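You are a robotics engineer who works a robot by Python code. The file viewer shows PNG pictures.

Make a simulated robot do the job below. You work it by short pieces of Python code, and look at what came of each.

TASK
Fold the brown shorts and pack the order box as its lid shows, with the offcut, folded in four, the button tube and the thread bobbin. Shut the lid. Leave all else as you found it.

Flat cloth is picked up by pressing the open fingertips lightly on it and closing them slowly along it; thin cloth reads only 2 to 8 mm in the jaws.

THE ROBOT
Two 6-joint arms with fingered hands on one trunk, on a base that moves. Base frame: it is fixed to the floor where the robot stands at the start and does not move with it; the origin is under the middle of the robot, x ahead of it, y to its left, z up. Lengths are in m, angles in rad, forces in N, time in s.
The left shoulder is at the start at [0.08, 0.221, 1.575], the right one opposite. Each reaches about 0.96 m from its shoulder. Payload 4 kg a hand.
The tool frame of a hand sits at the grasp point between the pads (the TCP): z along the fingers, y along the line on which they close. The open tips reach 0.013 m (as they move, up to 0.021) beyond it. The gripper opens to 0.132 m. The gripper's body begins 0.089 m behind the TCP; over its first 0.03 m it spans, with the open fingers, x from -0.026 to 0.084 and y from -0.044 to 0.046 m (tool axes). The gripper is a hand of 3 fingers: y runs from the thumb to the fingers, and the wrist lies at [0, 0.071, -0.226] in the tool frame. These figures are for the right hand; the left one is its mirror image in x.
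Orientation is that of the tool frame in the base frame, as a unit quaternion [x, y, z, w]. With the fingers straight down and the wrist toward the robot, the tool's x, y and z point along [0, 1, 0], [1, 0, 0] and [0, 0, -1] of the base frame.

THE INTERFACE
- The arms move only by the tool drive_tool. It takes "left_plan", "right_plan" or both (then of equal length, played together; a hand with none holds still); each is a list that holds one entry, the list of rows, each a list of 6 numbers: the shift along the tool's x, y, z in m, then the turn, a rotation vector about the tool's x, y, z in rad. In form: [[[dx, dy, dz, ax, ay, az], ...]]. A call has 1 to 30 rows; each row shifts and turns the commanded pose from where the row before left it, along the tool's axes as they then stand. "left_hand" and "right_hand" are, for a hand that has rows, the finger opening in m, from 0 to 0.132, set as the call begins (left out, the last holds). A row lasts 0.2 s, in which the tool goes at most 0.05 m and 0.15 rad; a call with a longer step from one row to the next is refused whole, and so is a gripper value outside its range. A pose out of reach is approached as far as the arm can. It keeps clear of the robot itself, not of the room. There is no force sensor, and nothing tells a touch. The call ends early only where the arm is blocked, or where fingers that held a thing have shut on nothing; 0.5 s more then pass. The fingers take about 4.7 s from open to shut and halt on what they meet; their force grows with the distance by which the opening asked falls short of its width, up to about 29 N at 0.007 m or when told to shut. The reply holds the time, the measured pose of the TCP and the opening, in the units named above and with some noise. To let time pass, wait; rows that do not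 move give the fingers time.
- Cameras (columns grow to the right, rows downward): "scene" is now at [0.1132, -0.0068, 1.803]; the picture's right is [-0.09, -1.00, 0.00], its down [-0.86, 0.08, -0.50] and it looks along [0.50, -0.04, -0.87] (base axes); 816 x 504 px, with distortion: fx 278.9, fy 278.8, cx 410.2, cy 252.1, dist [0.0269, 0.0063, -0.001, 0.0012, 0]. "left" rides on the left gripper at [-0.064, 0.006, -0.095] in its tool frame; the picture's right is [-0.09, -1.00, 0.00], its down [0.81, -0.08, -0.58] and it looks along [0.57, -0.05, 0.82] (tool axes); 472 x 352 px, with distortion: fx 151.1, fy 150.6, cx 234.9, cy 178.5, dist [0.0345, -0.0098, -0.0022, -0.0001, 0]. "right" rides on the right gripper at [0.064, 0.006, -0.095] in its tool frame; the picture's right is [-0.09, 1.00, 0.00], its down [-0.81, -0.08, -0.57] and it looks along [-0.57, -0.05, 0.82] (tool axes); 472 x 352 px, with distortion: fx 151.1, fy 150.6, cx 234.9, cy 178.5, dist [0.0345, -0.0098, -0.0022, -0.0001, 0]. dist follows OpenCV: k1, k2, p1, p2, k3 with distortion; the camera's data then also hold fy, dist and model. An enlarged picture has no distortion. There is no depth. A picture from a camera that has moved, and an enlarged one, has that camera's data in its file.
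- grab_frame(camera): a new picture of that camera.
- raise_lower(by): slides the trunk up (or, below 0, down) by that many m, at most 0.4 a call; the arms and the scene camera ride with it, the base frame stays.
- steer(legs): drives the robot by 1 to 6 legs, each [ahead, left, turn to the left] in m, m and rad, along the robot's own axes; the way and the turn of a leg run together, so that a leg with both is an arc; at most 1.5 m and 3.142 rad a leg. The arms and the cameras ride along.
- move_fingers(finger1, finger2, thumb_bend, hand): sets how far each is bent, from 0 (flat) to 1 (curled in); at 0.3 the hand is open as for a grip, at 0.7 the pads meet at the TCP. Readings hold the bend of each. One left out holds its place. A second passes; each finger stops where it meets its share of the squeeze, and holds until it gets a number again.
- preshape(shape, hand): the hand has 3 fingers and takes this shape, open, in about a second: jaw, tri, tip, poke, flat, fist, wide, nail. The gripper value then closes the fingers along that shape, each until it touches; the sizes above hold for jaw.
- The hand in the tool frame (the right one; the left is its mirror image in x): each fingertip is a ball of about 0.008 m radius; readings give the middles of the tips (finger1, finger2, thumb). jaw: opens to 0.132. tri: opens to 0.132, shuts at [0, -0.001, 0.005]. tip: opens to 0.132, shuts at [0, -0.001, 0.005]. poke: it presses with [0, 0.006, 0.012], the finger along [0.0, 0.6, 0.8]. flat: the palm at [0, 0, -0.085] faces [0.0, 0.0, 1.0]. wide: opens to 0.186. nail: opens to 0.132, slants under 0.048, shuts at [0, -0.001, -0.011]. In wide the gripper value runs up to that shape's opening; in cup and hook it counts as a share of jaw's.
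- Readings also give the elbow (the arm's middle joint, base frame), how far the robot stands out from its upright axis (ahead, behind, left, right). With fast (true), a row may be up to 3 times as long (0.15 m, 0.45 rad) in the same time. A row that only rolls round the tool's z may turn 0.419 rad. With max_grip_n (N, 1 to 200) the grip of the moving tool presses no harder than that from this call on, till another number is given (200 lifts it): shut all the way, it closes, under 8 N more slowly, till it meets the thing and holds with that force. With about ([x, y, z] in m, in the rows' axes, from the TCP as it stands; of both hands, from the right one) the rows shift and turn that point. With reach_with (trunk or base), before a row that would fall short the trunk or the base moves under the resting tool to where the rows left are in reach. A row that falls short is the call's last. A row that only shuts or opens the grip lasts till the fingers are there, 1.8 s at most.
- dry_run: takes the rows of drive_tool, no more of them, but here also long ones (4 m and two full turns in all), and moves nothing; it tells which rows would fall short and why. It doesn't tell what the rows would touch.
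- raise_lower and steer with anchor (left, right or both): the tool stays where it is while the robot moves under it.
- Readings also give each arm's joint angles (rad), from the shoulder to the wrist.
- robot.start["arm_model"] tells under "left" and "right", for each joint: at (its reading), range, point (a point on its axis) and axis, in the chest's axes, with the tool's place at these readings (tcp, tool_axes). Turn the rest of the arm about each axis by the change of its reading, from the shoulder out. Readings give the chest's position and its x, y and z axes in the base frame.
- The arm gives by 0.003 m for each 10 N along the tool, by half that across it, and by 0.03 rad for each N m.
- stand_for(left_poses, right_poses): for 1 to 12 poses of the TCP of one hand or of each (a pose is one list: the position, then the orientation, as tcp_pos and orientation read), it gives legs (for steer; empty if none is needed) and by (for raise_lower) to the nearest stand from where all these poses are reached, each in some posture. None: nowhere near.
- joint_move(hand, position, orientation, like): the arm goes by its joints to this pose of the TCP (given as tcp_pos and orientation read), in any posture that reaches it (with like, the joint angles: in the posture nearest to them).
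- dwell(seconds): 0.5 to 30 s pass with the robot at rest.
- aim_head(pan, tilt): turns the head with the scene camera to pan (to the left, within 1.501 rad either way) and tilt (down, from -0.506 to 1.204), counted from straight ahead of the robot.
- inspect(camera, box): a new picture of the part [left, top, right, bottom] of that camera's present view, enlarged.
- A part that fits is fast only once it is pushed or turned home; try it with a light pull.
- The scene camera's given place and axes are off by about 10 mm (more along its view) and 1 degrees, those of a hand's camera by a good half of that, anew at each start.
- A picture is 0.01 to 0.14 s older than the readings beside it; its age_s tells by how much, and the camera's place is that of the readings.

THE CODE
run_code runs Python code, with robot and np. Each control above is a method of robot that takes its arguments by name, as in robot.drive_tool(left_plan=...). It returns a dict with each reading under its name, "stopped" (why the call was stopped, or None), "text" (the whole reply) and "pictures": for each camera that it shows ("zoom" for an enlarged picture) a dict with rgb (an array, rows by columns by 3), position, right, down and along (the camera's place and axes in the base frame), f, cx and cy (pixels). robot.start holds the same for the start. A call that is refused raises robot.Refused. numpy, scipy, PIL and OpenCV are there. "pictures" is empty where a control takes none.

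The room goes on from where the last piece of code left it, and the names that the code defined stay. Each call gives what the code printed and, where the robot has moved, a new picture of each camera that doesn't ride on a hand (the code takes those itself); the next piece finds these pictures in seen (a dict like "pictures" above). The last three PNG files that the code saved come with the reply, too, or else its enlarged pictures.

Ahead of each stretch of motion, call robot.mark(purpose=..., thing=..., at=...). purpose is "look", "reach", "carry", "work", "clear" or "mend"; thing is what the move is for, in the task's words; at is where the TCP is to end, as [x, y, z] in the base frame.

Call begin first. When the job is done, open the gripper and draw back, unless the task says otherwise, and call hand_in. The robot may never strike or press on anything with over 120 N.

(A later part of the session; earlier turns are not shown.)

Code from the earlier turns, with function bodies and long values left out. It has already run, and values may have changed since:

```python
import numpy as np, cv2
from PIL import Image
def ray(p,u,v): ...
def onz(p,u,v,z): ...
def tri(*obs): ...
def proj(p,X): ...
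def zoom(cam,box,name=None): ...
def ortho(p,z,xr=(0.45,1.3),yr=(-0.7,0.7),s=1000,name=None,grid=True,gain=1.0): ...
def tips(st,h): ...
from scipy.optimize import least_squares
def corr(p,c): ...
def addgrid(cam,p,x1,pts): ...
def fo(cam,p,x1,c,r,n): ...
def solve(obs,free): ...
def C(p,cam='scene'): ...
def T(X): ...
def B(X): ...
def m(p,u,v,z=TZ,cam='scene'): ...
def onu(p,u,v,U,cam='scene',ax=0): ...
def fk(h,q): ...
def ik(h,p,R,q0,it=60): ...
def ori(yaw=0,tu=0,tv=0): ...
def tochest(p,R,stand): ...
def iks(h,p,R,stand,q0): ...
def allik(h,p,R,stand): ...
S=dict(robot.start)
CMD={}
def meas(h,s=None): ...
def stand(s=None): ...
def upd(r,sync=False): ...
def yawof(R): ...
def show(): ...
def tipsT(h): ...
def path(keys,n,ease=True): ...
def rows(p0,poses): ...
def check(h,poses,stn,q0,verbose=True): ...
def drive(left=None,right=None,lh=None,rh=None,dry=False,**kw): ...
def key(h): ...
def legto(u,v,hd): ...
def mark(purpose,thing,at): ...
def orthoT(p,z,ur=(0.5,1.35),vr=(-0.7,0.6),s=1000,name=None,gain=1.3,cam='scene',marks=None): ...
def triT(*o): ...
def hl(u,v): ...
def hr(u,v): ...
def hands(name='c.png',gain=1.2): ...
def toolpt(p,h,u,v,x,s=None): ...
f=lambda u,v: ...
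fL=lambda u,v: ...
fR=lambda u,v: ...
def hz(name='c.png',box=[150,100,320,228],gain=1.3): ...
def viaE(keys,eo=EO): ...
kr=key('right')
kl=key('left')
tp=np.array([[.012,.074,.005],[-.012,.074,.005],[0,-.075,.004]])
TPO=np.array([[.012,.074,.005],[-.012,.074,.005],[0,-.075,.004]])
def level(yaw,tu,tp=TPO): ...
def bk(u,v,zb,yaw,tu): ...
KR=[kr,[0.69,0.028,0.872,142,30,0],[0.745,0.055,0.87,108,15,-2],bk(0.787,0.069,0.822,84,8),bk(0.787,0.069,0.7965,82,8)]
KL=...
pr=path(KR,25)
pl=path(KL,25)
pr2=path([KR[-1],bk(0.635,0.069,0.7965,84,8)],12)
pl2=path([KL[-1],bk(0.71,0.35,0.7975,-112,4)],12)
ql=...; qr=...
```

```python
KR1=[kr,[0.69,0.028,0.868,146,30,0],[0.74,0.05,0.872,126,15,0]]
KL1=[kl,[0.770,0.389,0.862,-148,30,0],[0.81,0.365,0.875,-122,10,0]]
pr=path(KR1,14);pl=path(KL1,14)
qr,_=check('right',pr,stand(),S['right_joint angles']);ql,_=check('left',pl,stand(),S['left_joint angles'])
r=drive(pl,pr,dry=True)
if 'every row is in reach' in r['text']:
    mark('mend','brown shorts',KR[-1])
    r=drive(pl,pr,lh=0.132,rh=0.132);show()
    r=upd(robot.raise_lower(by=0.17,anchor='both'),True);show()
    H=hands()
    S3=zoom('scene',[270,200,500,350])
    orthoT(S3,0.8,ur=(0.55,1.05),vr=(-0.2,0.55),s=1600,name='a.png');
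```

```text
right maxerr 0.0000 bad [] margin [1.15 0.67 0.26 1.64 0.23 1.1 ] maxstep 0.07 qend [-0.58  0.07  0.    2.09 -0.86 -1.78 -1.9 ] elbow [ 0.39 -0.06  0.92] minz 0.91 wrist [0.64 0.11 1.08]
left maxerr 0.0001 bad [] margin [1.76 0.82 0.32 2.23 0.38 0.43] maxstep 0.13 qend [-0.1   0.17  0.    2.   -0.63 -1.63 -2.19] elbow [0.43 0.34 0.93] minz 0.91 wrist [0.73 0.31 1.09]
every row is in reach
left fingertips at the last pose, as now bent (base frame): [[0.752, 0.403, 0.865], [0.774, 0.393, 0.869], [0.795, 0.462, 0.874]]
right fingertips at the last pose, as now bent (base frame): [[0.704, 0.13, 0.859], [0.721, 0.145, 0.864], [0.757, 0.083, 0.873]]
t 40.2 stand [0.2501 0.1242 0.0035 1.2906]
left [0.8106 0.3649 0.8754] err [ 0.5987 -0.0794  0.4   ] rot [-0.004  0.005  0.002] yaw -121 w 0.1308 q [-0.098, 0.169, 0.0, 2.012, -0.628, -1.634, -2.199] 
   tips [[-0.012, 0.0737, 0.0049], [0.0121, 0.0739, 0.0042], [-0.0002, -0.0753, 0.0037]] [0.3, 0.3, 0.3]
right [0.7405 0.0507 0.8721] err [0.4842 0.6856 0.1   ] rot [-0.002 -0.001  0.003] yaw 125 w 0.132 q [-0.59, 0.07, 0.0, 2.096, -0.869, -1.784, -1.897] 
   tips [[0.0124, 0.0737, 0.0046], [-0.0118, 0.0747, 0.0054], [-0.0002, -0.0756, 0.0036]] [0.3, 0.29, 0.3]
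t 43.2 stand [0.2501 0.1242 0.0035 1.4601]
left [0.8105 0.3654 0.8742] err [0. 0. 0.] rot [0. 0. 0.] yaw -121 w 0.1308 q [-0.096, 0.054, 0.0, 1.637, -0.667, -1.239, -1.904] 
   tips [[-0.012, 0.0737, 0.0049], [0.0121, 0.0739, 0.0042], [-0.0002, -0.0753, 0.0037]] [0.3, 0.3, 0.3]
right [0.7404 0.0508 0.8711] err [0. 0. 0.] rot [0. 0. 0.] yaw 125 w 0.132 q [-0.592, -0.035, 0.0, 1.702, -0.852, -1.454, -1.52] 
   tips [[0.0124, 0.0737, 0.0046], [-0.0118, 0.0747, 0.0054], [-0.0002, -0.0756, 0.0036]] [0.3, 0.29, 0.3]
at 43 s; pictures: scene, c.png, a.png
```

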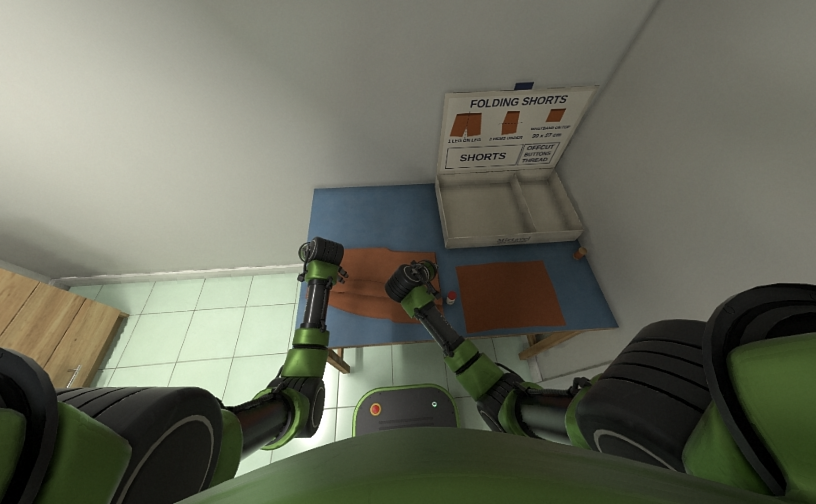

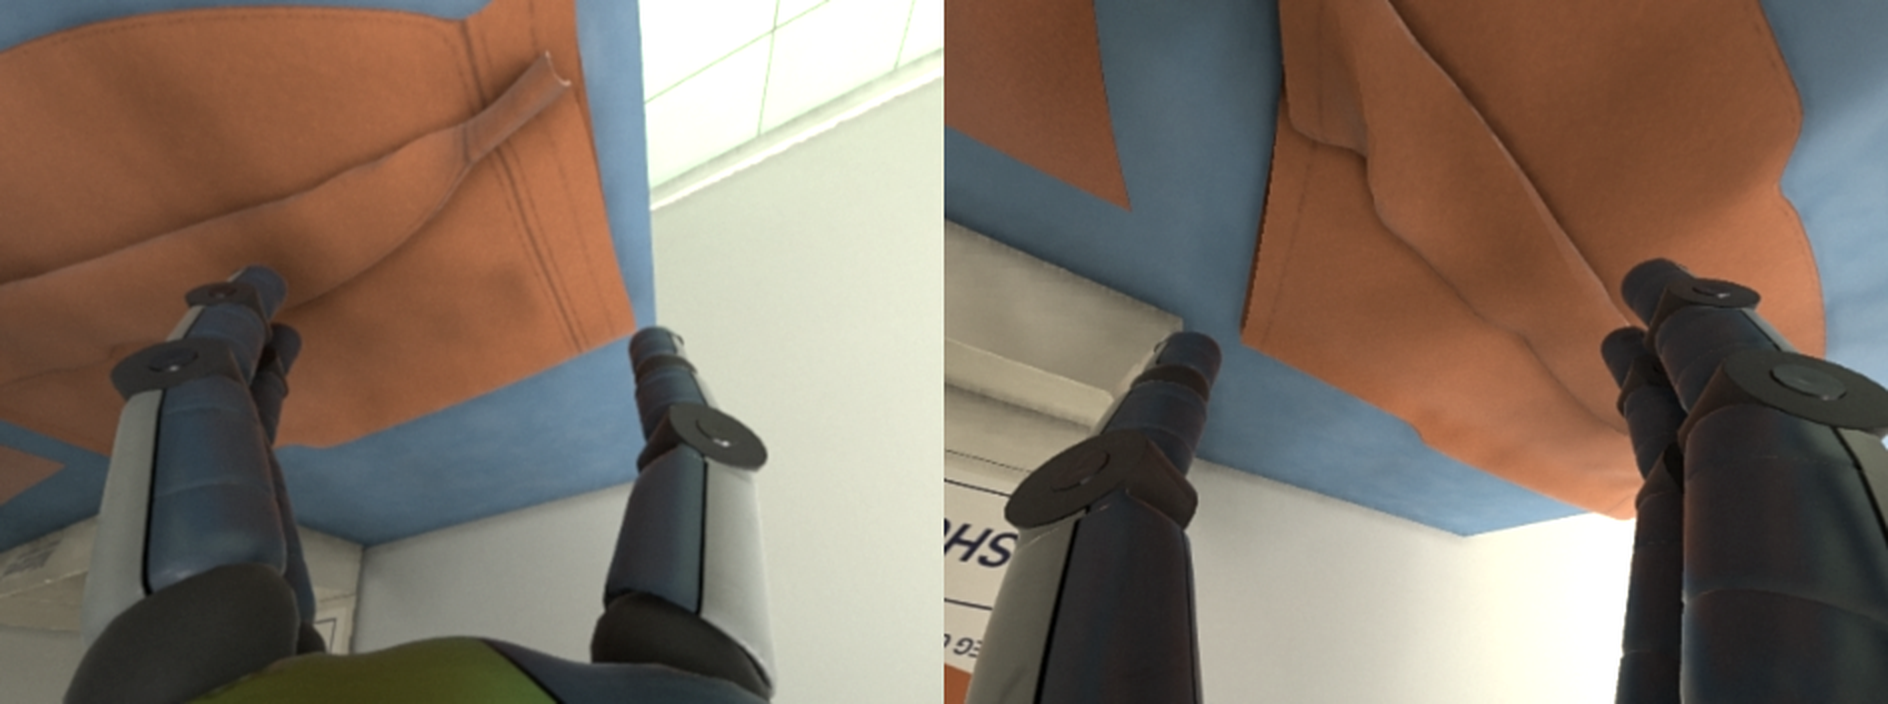

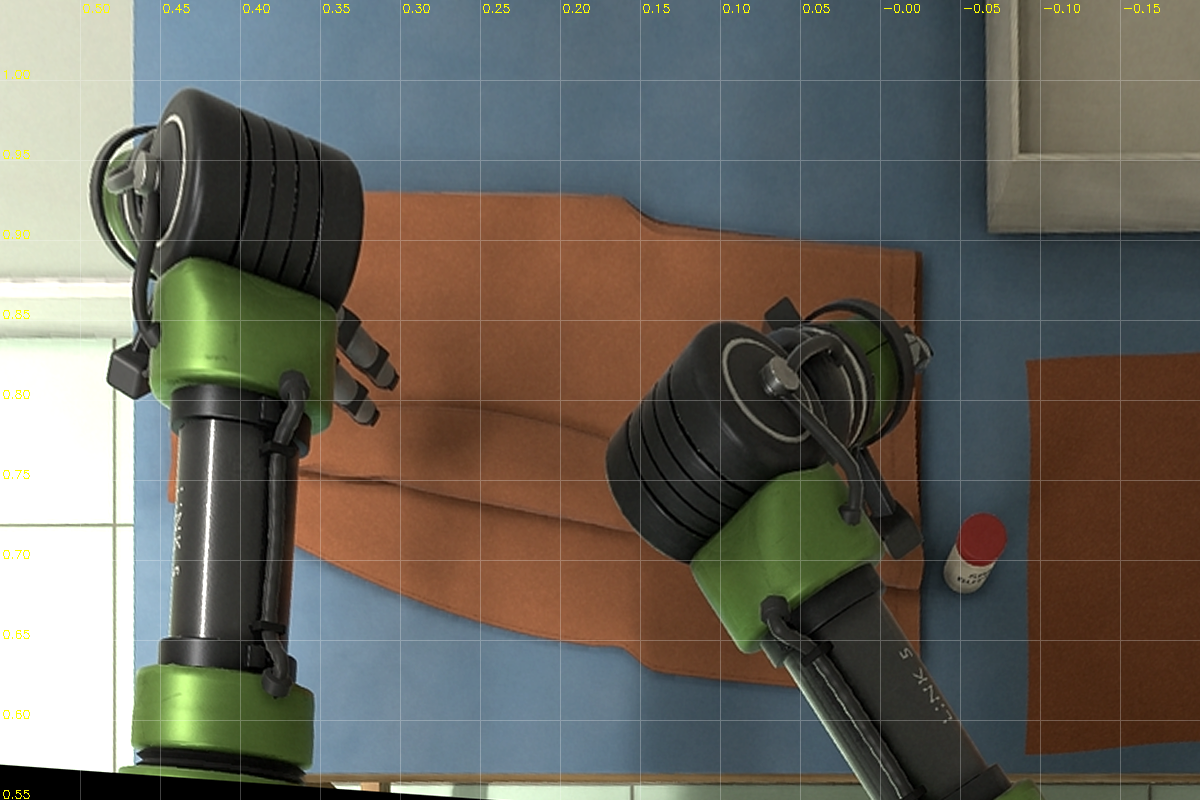

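```python
a=orthoT(H['left'],0.8,ur=(0.58,0.98),vr=(0.15,0.5),s=2000,cam='left');b=orthoT(H['right'],0.8,ur=(0.58,0.98),vr=(-0.1,0.25),s=2000,cam='right')
Image.fromarray(np.hstack([a,b])).save('a.png')
```

```text
at 43 s; pictures: a.png
```

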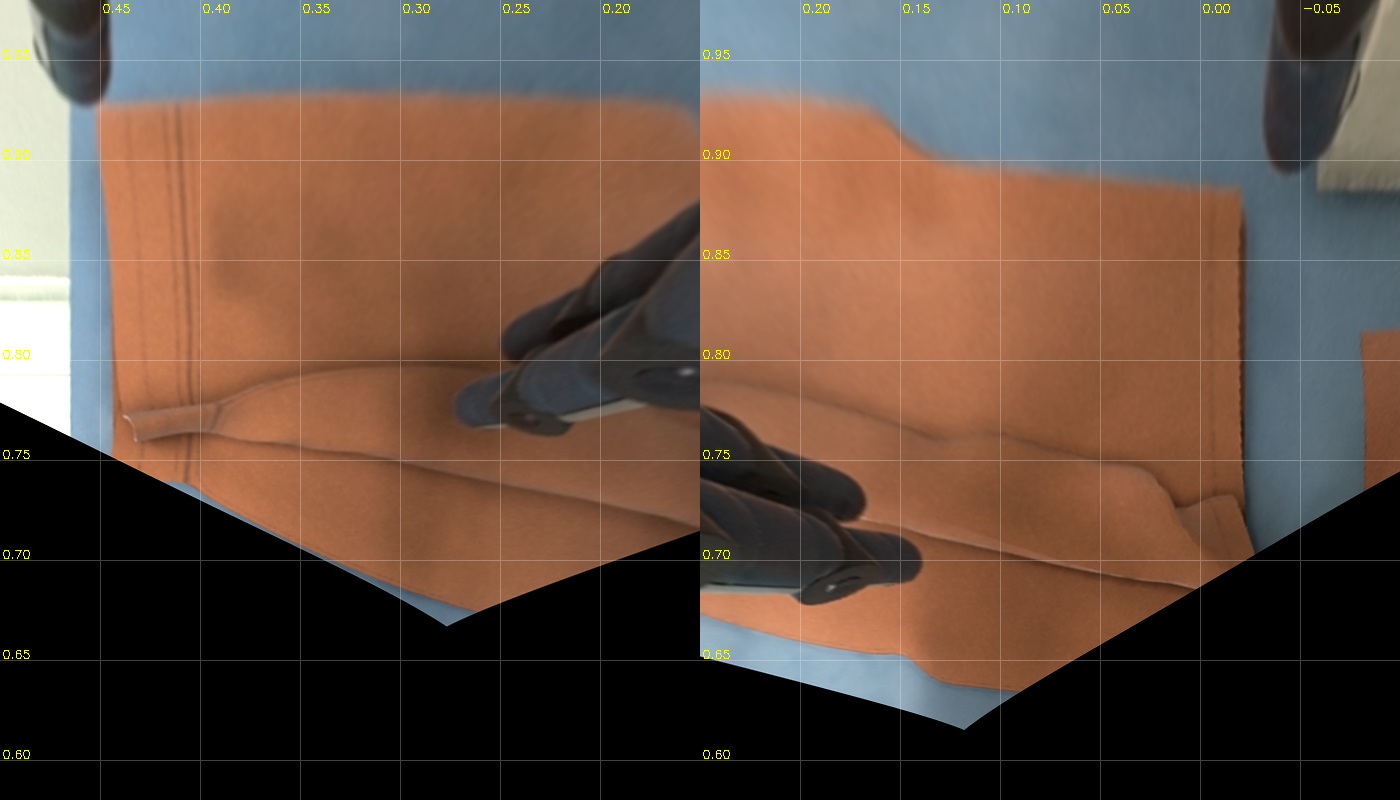

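```python
KR=[key('right'),[0.775,0.066,0.852,97,10,0],bk(0.782,0.072,0.7955,82,8)]
KL=[key('left'),[0.824,0.348,0.855,-101,6,0],bk(0.826,0.342,0.797,-91,4)]
pr=path(KR,10);pl=path(KL,10)
eR=bk(0.70,0.072,0.7955,83,8);eL=bk(0.76,0.342,0.797,-101,4)
pr+=path([KR[-1],eR],10);pl+=path([KL[-1],eL],10)
check('right',pr,stand(),S['right_joint angles']);check('left',pl,stand(),S['left_joint angles'])
r=drive(pl,pr,dry=True)
if 'every row is in reach' in r['text']:
    r=drive(pl,pr);show()
    H=hands()
    S3=zoom('scene',[270,200,500,350])
    orthoT(S3,0.79,ur=(0.55,1.05),vr=(-0.2,0.55),s=1600,name='a.png');
```

```text
right maxerr 0.0002 bad [] margin [1.26 1.15 0.91 2.03 0.14 1.53] maxstep 0.08 qend [-0.61  0.11  0.    1.4  -0.6  -1.87 -0.86] elbow [ 0.4  -0.05  1.09] minz 1.09 wrist [0.68 0.14 1.03]
left maxerr 0.0002 bad [] margin [1.7  1.22 0.97 2.15 0.48 1.16] maxstep 0.08 qend [-0.17  0.07  0.    1.45 -0.69 -1.46 -1.51] elbow [0.4  0.33 1.09] minz 1.09 wrist [0.73 0.28 1.04]
every row is in reach
left fingertips at the last pose, as now bent (base frame): [[0.71, 0.33, 0.805], [0.734, 0.327, 0.807], [0.739, 0.477, 0.806]]
right fingertips at the last pose, as now bent (base frame): [[0.684, 0.203, 0.804], [0.708, 0.203, 0.808], [0.689, 0.053, 0.804]]
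t 47.8 stand [0.2501 0.1242 0.0035 1.46  ]
left [0.7608 0.3417 0.8099] err [ 0.8427 -0.3059 -0.0348] rot [ 0.004 -0.008 -0.003] yaw -101 w 0.1308 q [-0.168, 0.059, 0.0, 1.471, -0.693, -1.457, -1.515] 
   tips [[-0.012, 0.0737, 0.0049], [0.0121, 0.0739, 0.0042], [-0.0002, -0.0753, 0.0037]] [0.3, 0.3, 0.3]
right [0.7    0.0722 0.8091] err [-0.0026  0.1528  0.3067] rot [ 0.002 -0.001 -0.009] yaw 83 w 0.132 q [-0.611, 0.108, 0.0, 1.408, -0.595, -1.878, -0.853] 
   tips [[0.0118, 0.0749, 0.005], [-0.0118, 0.0747, 0.0054], [0.0006, -0.0746, 0.0049]] [0.3, 0.29, 0.3]
at 48 s; pictures: scene, c.png, a.png
```

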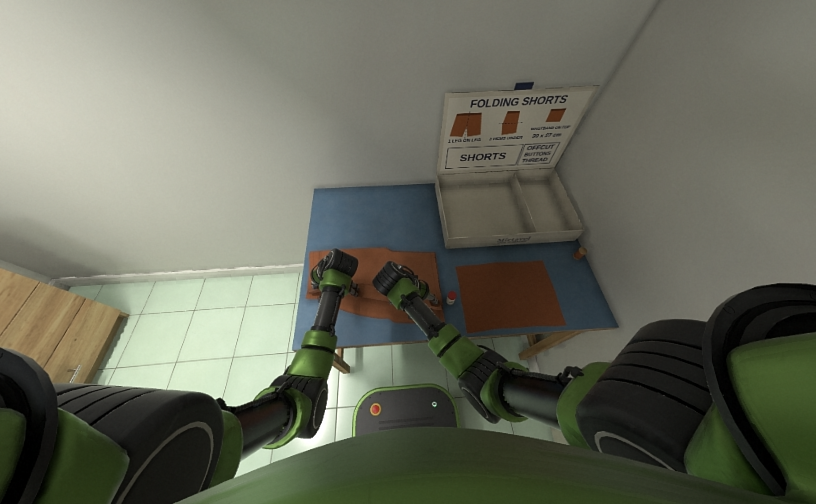

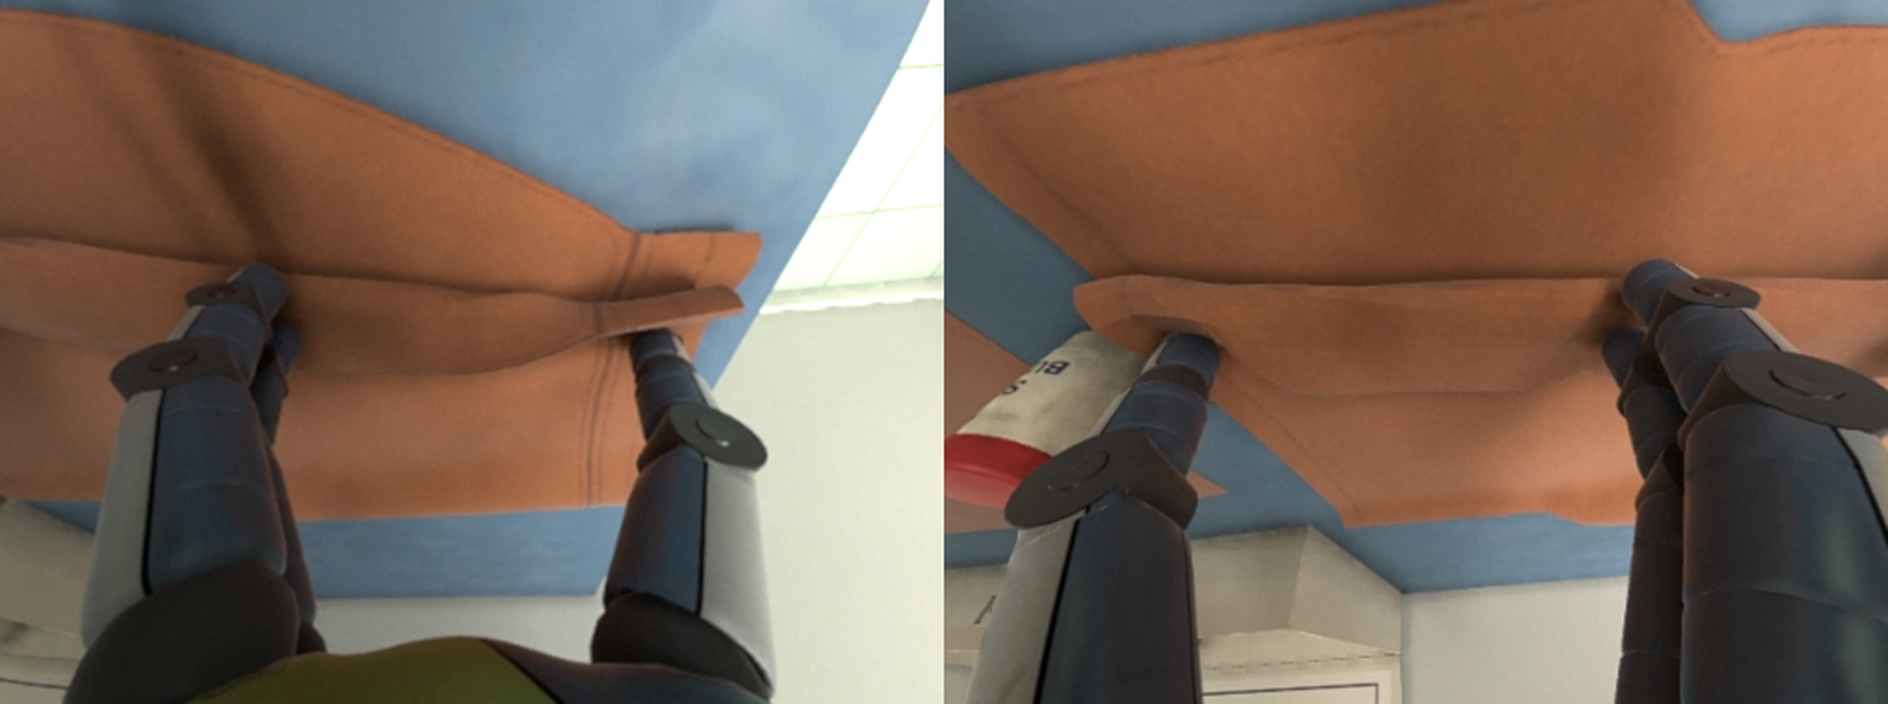

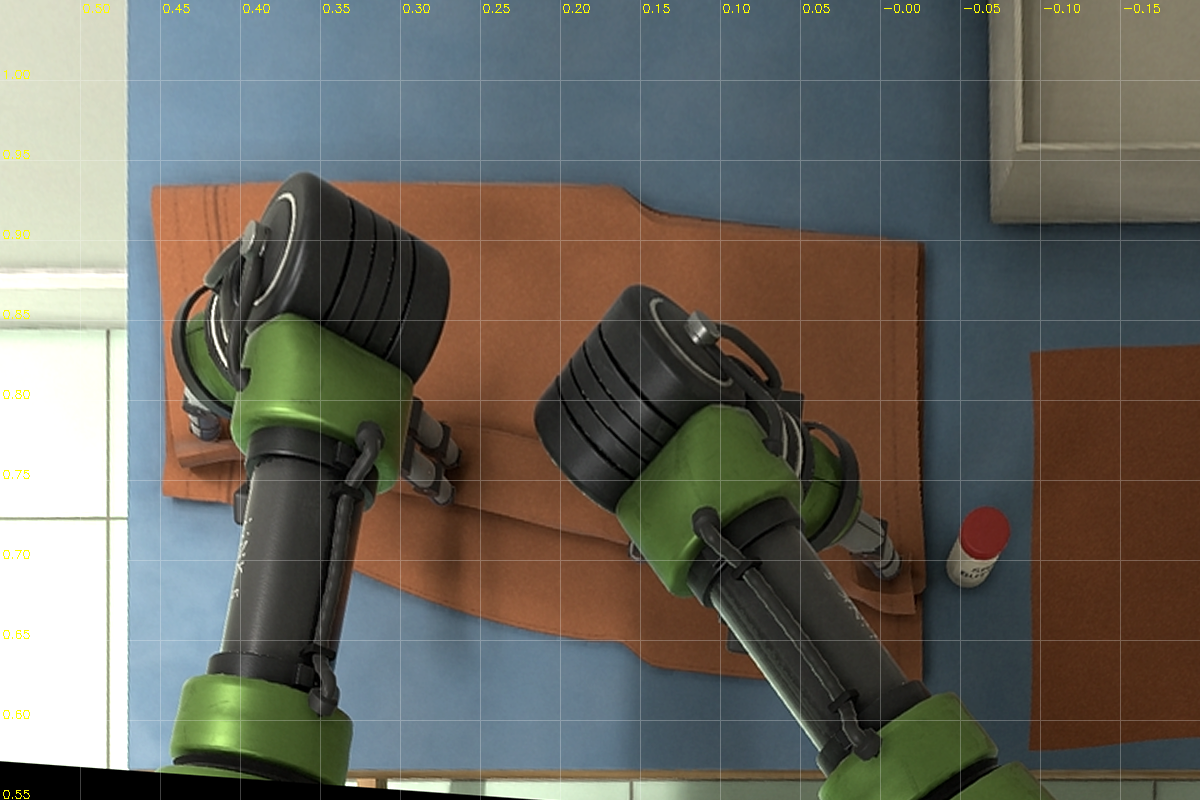

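```python
def tipkey(th,fm,zt,zf,tu):
    """pose from thumb (u,v), finger-mean u, bottom heights of thumb and lower finger"""
    sg=1 if fm[1]>th[1] else -1
    def f(x):
        t=x[:3]+TPO@ori(x[3],tu,x[4]).T
        return [t[2,0]-th[0],t[2,1]-th[1],t[2,2]-.008-zt,t[:2,0].mean()-fm[0],t[:2,2].min()-.008-zf]
    x=least_squares(f,[th[0],th[1]+sg*.075,zt+.013,sg*90,0]).x
    return [x[0],x[1],x[2],x[3],tu,x[4]]
print(tipsT('left'),tipsT('right'))
R1=tipkey((0.697,-0.002),(0.733,1),0.7955,0.801,6);R2_=tipkey((0.697,-0.002),(0.733,1),0.794,0.7895,5);R3=tipkey((0.66,-0.002),(0.683,1),0.793,0.7895,5)
L1_=tipkey((0.776,0.415),(0.762,-1),0.797,0.802,3);L2_=tipkey((0.776,0.415),(0.762,-1),0.796,0.790,2);L3=tipkey((0.758,0.415),(0.714,-1),0.795,0.790,2)
print(np.array([R1,R2_,R3,L1_,L2_,L3]))
pr=path([key('right'),R1,R2_],6)+path([R2_,R3],8);pl=path([key('left'),L1_,L2_],6)+path([L2_,L3],8)
check('right',pr,stand(),S['right_joint angles']);check('left',pl,stand(),S['left_joint angles'])
r=drive(pl,pr,dry=True)
if 'every row is in reach' in r['text']:
    r=drive(pl,pr);show()
    H=hands()
    S3=zoom('scene',[270,200,500,350])
    orthoT(S3,0.79,ur=(0.55,1.05),vr=(-0.2,0.55),s=1600,name='a.png');
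```

```text
[[0.7351 0.2716 0.8046]
 [0.7586 0.2668 0.8072]
 [0.7756 0.4155 0.8056]] [[ 0.6988  0.148   0.804 ]
 [ 0.722   0.1447  0.8069]
 [ 0.6904 -0.0017  0.8027]]
[[   0.7147    0.0706    0.8113   75.9012    6.        1.5252]
 [   0.7147    0.0709    0.8048   76.0941    5.       -2.1821]
 [   0.6712    0.0722    0.8043   81.1784    5.       -1.3324]
 [   0.7687    0.3406    0.8124  -95.3441    3.       -2.8621]
 [   0.7688    0.3403    0.8057  -95.436     2.        1.5932]
 [   0.7357    0.3433    0.8052 -107.2154    2.        0.8514]]
right maxerr 0.0002 bad [] margin [1.23 1.24 1.16 2.29 0.07 2.15] maxstep 0.03 qend [-0.64  0.09  0.    1.41 -0.57 -1.94 -0.83] elbow [ 0.39 -0.05  1.09] minz 1.09 wrist [0.66 0.15 1.03]
left maxerr 0.0002 bad [] margin [1.67 1.16 1.07 2.13 0.46 1.41] maxstep 0.03 qend [-0.2   0.01  0.    1.5  -0.72 -1.43 -1.6 ] elbow [0.37 0.34 1.09] minz 1.09 wrist [0.71 0.27 1.03]
every row is in reach
left fingertips at the last pose, as now bent (base frame): [[0.678, 0.332, 0.798], [0.701, 0.327, 0.799], [0.722, 0.475, 0.804]]
right fingertips at the last pose, as now bent (base frame): [[0.657, 0.202, 0.798], [0.681, 0.201, 0.8], [0.657, 0.052, 0.801]]
t 51.1 stand [0.2501 0.1242 0.0035 1.46  ]
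left [0.7363 0.3433 0.8053] err [ 0.5966 -0.0162  0.1419] rot [ 0.006 -0.004 -0.001] yaw -107 w 0.1308 q [-0.194, 0.003, 0.0, 1.515, -0.73, -1.433, -1.597] 
   tips [[-0.012, 0.0737, 0.0049], [0.0121, 0.0739, 0.0042], [-0.0002, -0.0753, 0.0037]] [0.3, 0.3, 0.3]
right [0.6708 0.0725 0.8046] err [-0.3535  0.3312  0.3351] rot [ 0.005 -0.001 -0.003] yaw 81 w 0.1316 q [-0.641, 0.084, 0.0, 1.422, -0.565, -1.944, -0.826] 
   tips [[0.0125, 0.074, 0.0048], [-0.0118, 0.0739, 0.0053], [-0.0001, -0.076, 0.0034]] [0.3, 0.3, 0.3]
at 51 s; pictures: scene, c.png, a.png
```

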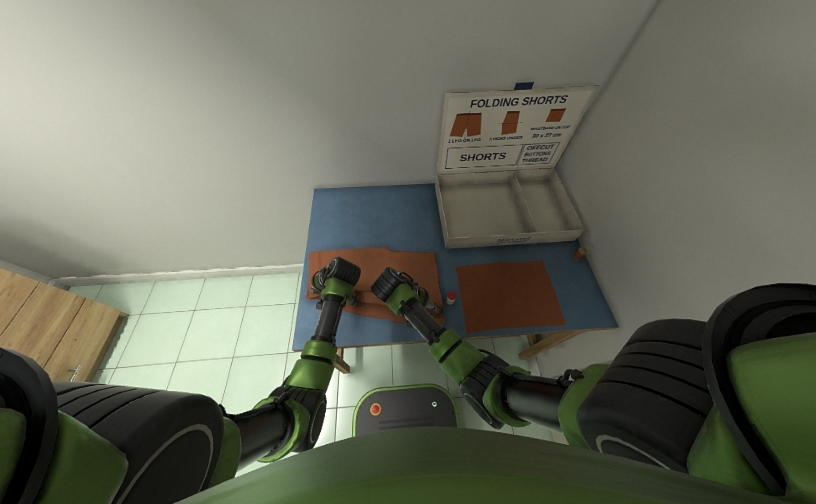

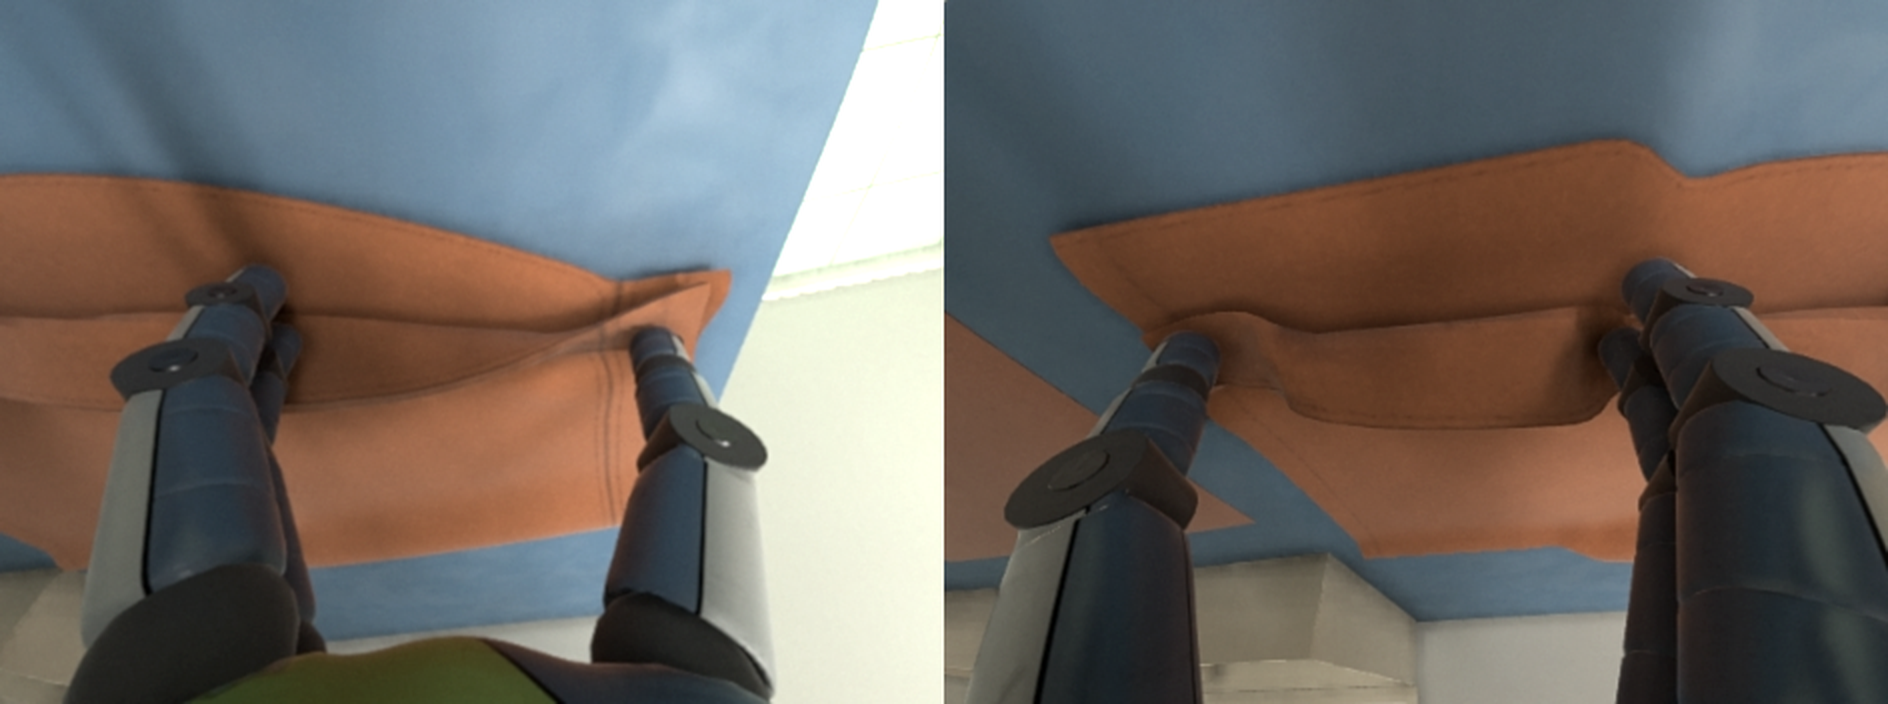

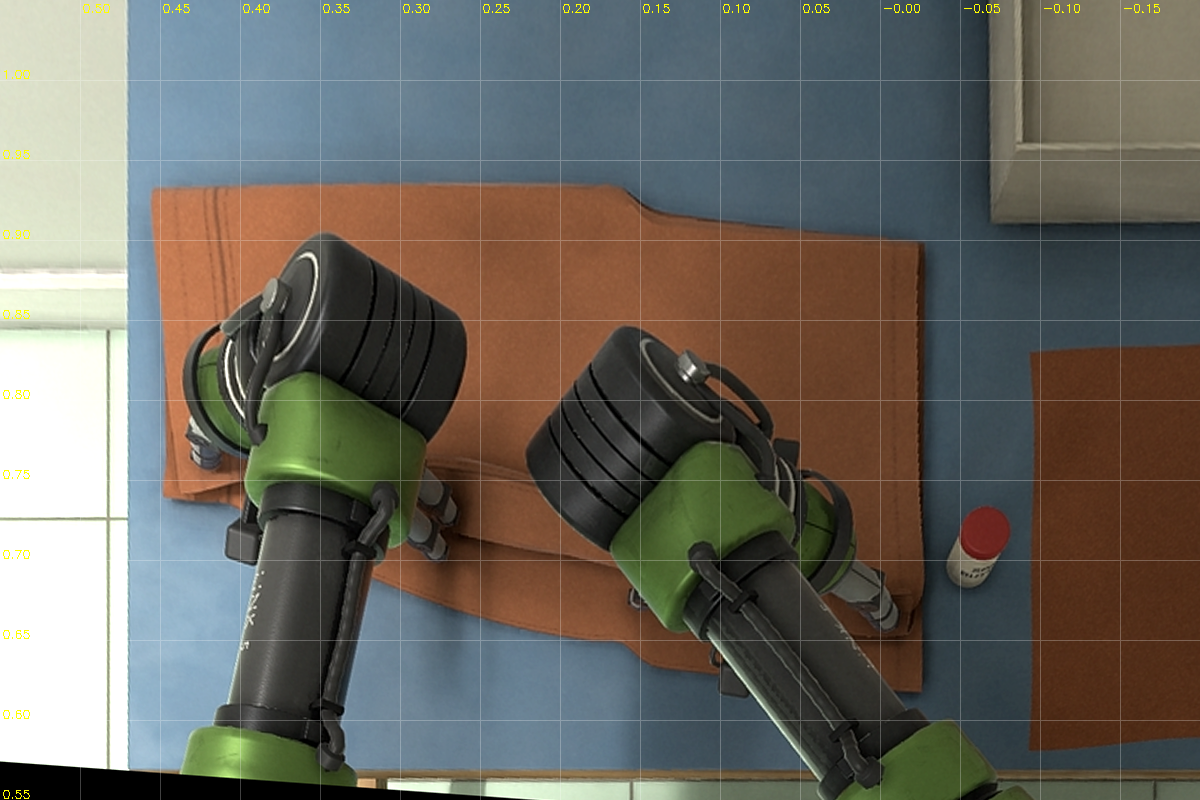

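```python
ims=[]
for z in(0.80,0.815):
    a=orthoT(H['left'],z,ur=(0.6,0.85),vr=(0.15,0.5),s=2000,cam='left');b=orthoT(H['right'],z,ur=(0.6,0.85),vr=(-0.1,0.25),s=2000,cam='right')
    ims.append(np.hstack([a,b]))
Image.fromarray(np.vstack(ims)).save('a.png')
Zs=zoom('scene',[335,270,400,320])
Image.fromarray(np.vstack([orthoT(Zs,z,ur=(0.6,0.85),vr=(0.1,0.35),s=2000) for z in(0.8,0.815)])).save('b.png')
```

```text
at 51 s; pictures: a.png, b.png
```

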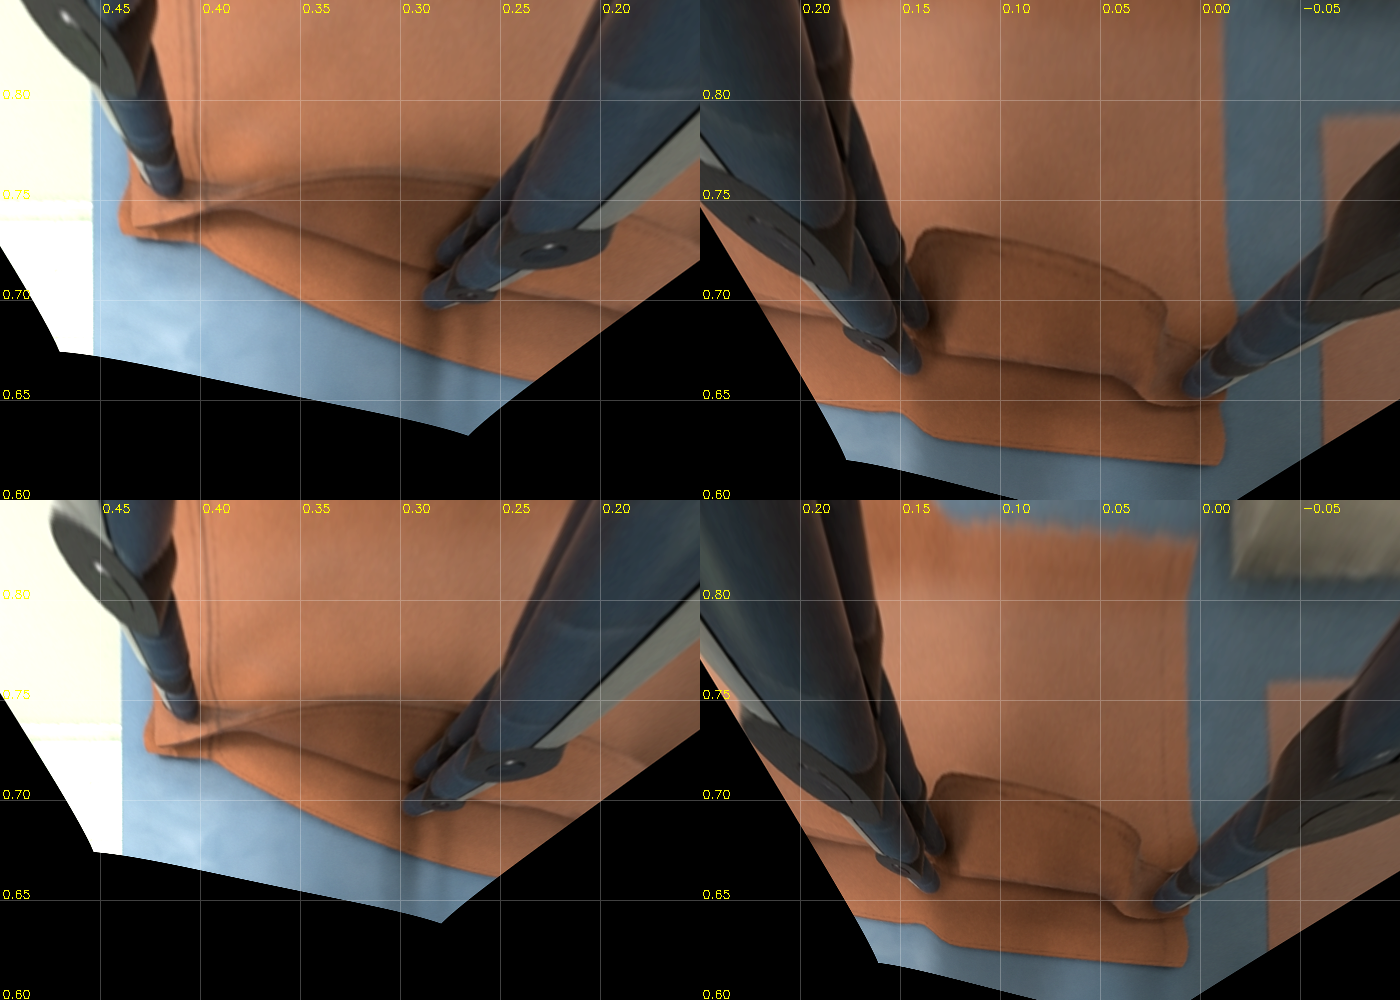

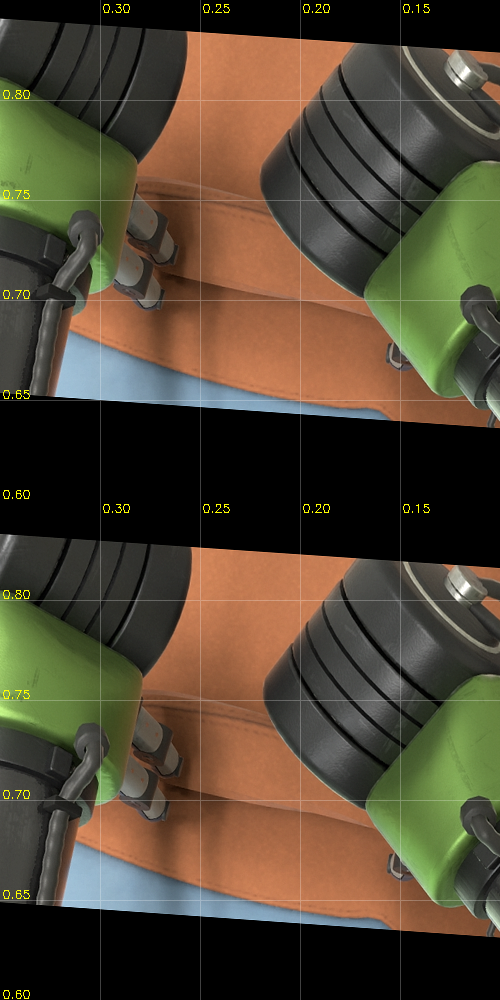

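```python
def tpo(w):return np.array([[.012,w/2+.008,.005],[-.012,w/2+.008,.005],[0,-w/2-.009,.004]])
def tipkey(th,fu,sg,zt,zf,tu,w=0.132):
    def f(x):
        t=x[:3]+tpo(w)@ori(x[3],tu,x[4]).T
        return [t[2,0]-th[0],t[2,1]-th[1],t[2,2]-.008-zt,t[:2,0].mean()-fu,t[:2,2].min()-.008-zf]
    x=least_squares(f,[th[0],th[1]+sg*.075,zt+.013,sg*90,0]).x
    return [x[0],x[1],x[2],x[3],tu,x[4]]
w=0.09
Ra=tipkey((0.675,0.012),0.69,1,0.822,0.822,6,w);Rb=tipkey((0.728,0.028),0.755,1,0.822,0.824,6,w);Rc=tipkey((0.735,0.03),0.76,1,0.7905,0.7895,6,w)
Rd=tipkey((0.628,0.03),0.640,1,0.7905,0.7895,6,w)
La=tipkey((0.762,0.412),0.725,-1,0.82,0.822,3);Lb=tipkey((0.79,0.406),0.775,-1,0.82,0.824,4);Lc=tipkey((0.795,0.404),0.782,-1,0.799,0.7895,5)
Ld=tipkey((0.742,0.404),0.678,-1,0.797,0.7895,5)
print(np.array([Ra,Rb,Rc,Rd,La,Lb,Lc,Ld]))
pr=path([key('right'),Ra,Rb,Rc],11)+path([Rc,Rd],14);pl=path([key('left'),La,Lb,Lc],11)+path([Lc,Ld],14)
_,Wr=check('right',pr,stand(),S['right_joint angles']);_,Wl=check('left',pl,stand(),S['left_joint angles']);print(np.linalg.norm(Wr[:,1]-Wl[:,1],axis=1).min())
r=drive(pl,pr,dry=True)
if 'every row is in reach' in r['text']:
    r=drive(pl,pr,rh=w);show()
    H=hands()
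    S3=zoom('scene',[270,200,500,350])
    orthoT(S3,0.79,ur=(0.55,1.05),vr=(-0.2,0.55),s=1600,name='a.png');
```

```text
[[   0.6821    0.0654    0.8351   81.9348    6.        0.3559]
 [   0.7412    0.0802    0.8361   75.3211    6.        0.7401]
 [   0.7471    0.0826    0.8031   76.5097    6.       -0.7494]
 [   0.6336    0.0837    0.8031   83.582     6.       -0.0049]
 [   0.7431    0.3395    0.8339 -104.3603    3.       -2.2468]
 [   0.7821    0.3316    0.8349  -95.7253    4.       -2.678 ]
 [   0.7881    0.3292    0.8072  -95.1656    5.        2.452 ]
 [   0.7094    0.3364    0.8062 -115.5783    5.       -0.0205]]
right maxerr 0.0002 bad [] margin [1.15 1.15 1.04 2.27 0.04 2.08] maxstep 0.1 qend [-0.72  0.    0.    1.51 -0.54 -1.95 -0.79] elbow [ 0.36 -0.07  1.09] minz 1.09 wrist [0.62 0.15 1.03]
left maxerr 0.0002 bad [] margin [1.64 1.04 0.94 2.11 0.44 1.35] maxstep 0.07 qend [-0.22 -0.12  0.    1.63 -0.72 -1.32 -1.66] elbow [0.33 0.35 1.08] minz 1.08 wrist [0.66 0.27 1.03]
0.09766487307386323
every row is in reach
left fingertips at the last pose, as now bent (base frame): [[0.643, 0.328, 0.797], [0.665, 0.32, 0.799], [0.707, 0.463, 0.806]]
right fingertips at the last pose, as now bent (base frame): [[0.616, 0.21, 0.798], [0.64, 0.209, 0.801], [0.622, 0.06, 0.799]]
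t 56.8 stand [0.2501 0.1242 0.0035 1.46  ]
left [0.7098 0.3366 0.8066] err [0.3686 0.2846 0.4132] rot [ 0.004 -0.001 -0.005] yaw -116 w 0.1308 q [-0.218, -0.12, 0.0, 1.644, -0.726, -1.318, -1.663] 
   tips [[-0.012, 0.0737, 0.0049], [0.0121, 0.0739, 0.0042], [-0.0002, -0.0753, 0.0037]] [0.3, 0.3, 0.3]
right [0.6342 0.0846 0.8038] err [0.6032 0.8895 0.6956] rot [ 0.002 -0.004 -0.007] yaw 83 w 0.0888 q [-0.728, 0.003, 0.0, 1.515, -0.546, -1.96, -0.777] 
   tips [[0.0116, 0.0543, 0.0053], [-0.0119, 0.0535, 0.0066], [0.0004, -0.0535, 0.0043]] [0.42, 0.43, 0.44]
at 57 s; pictures: scene, c.png, a.png
```

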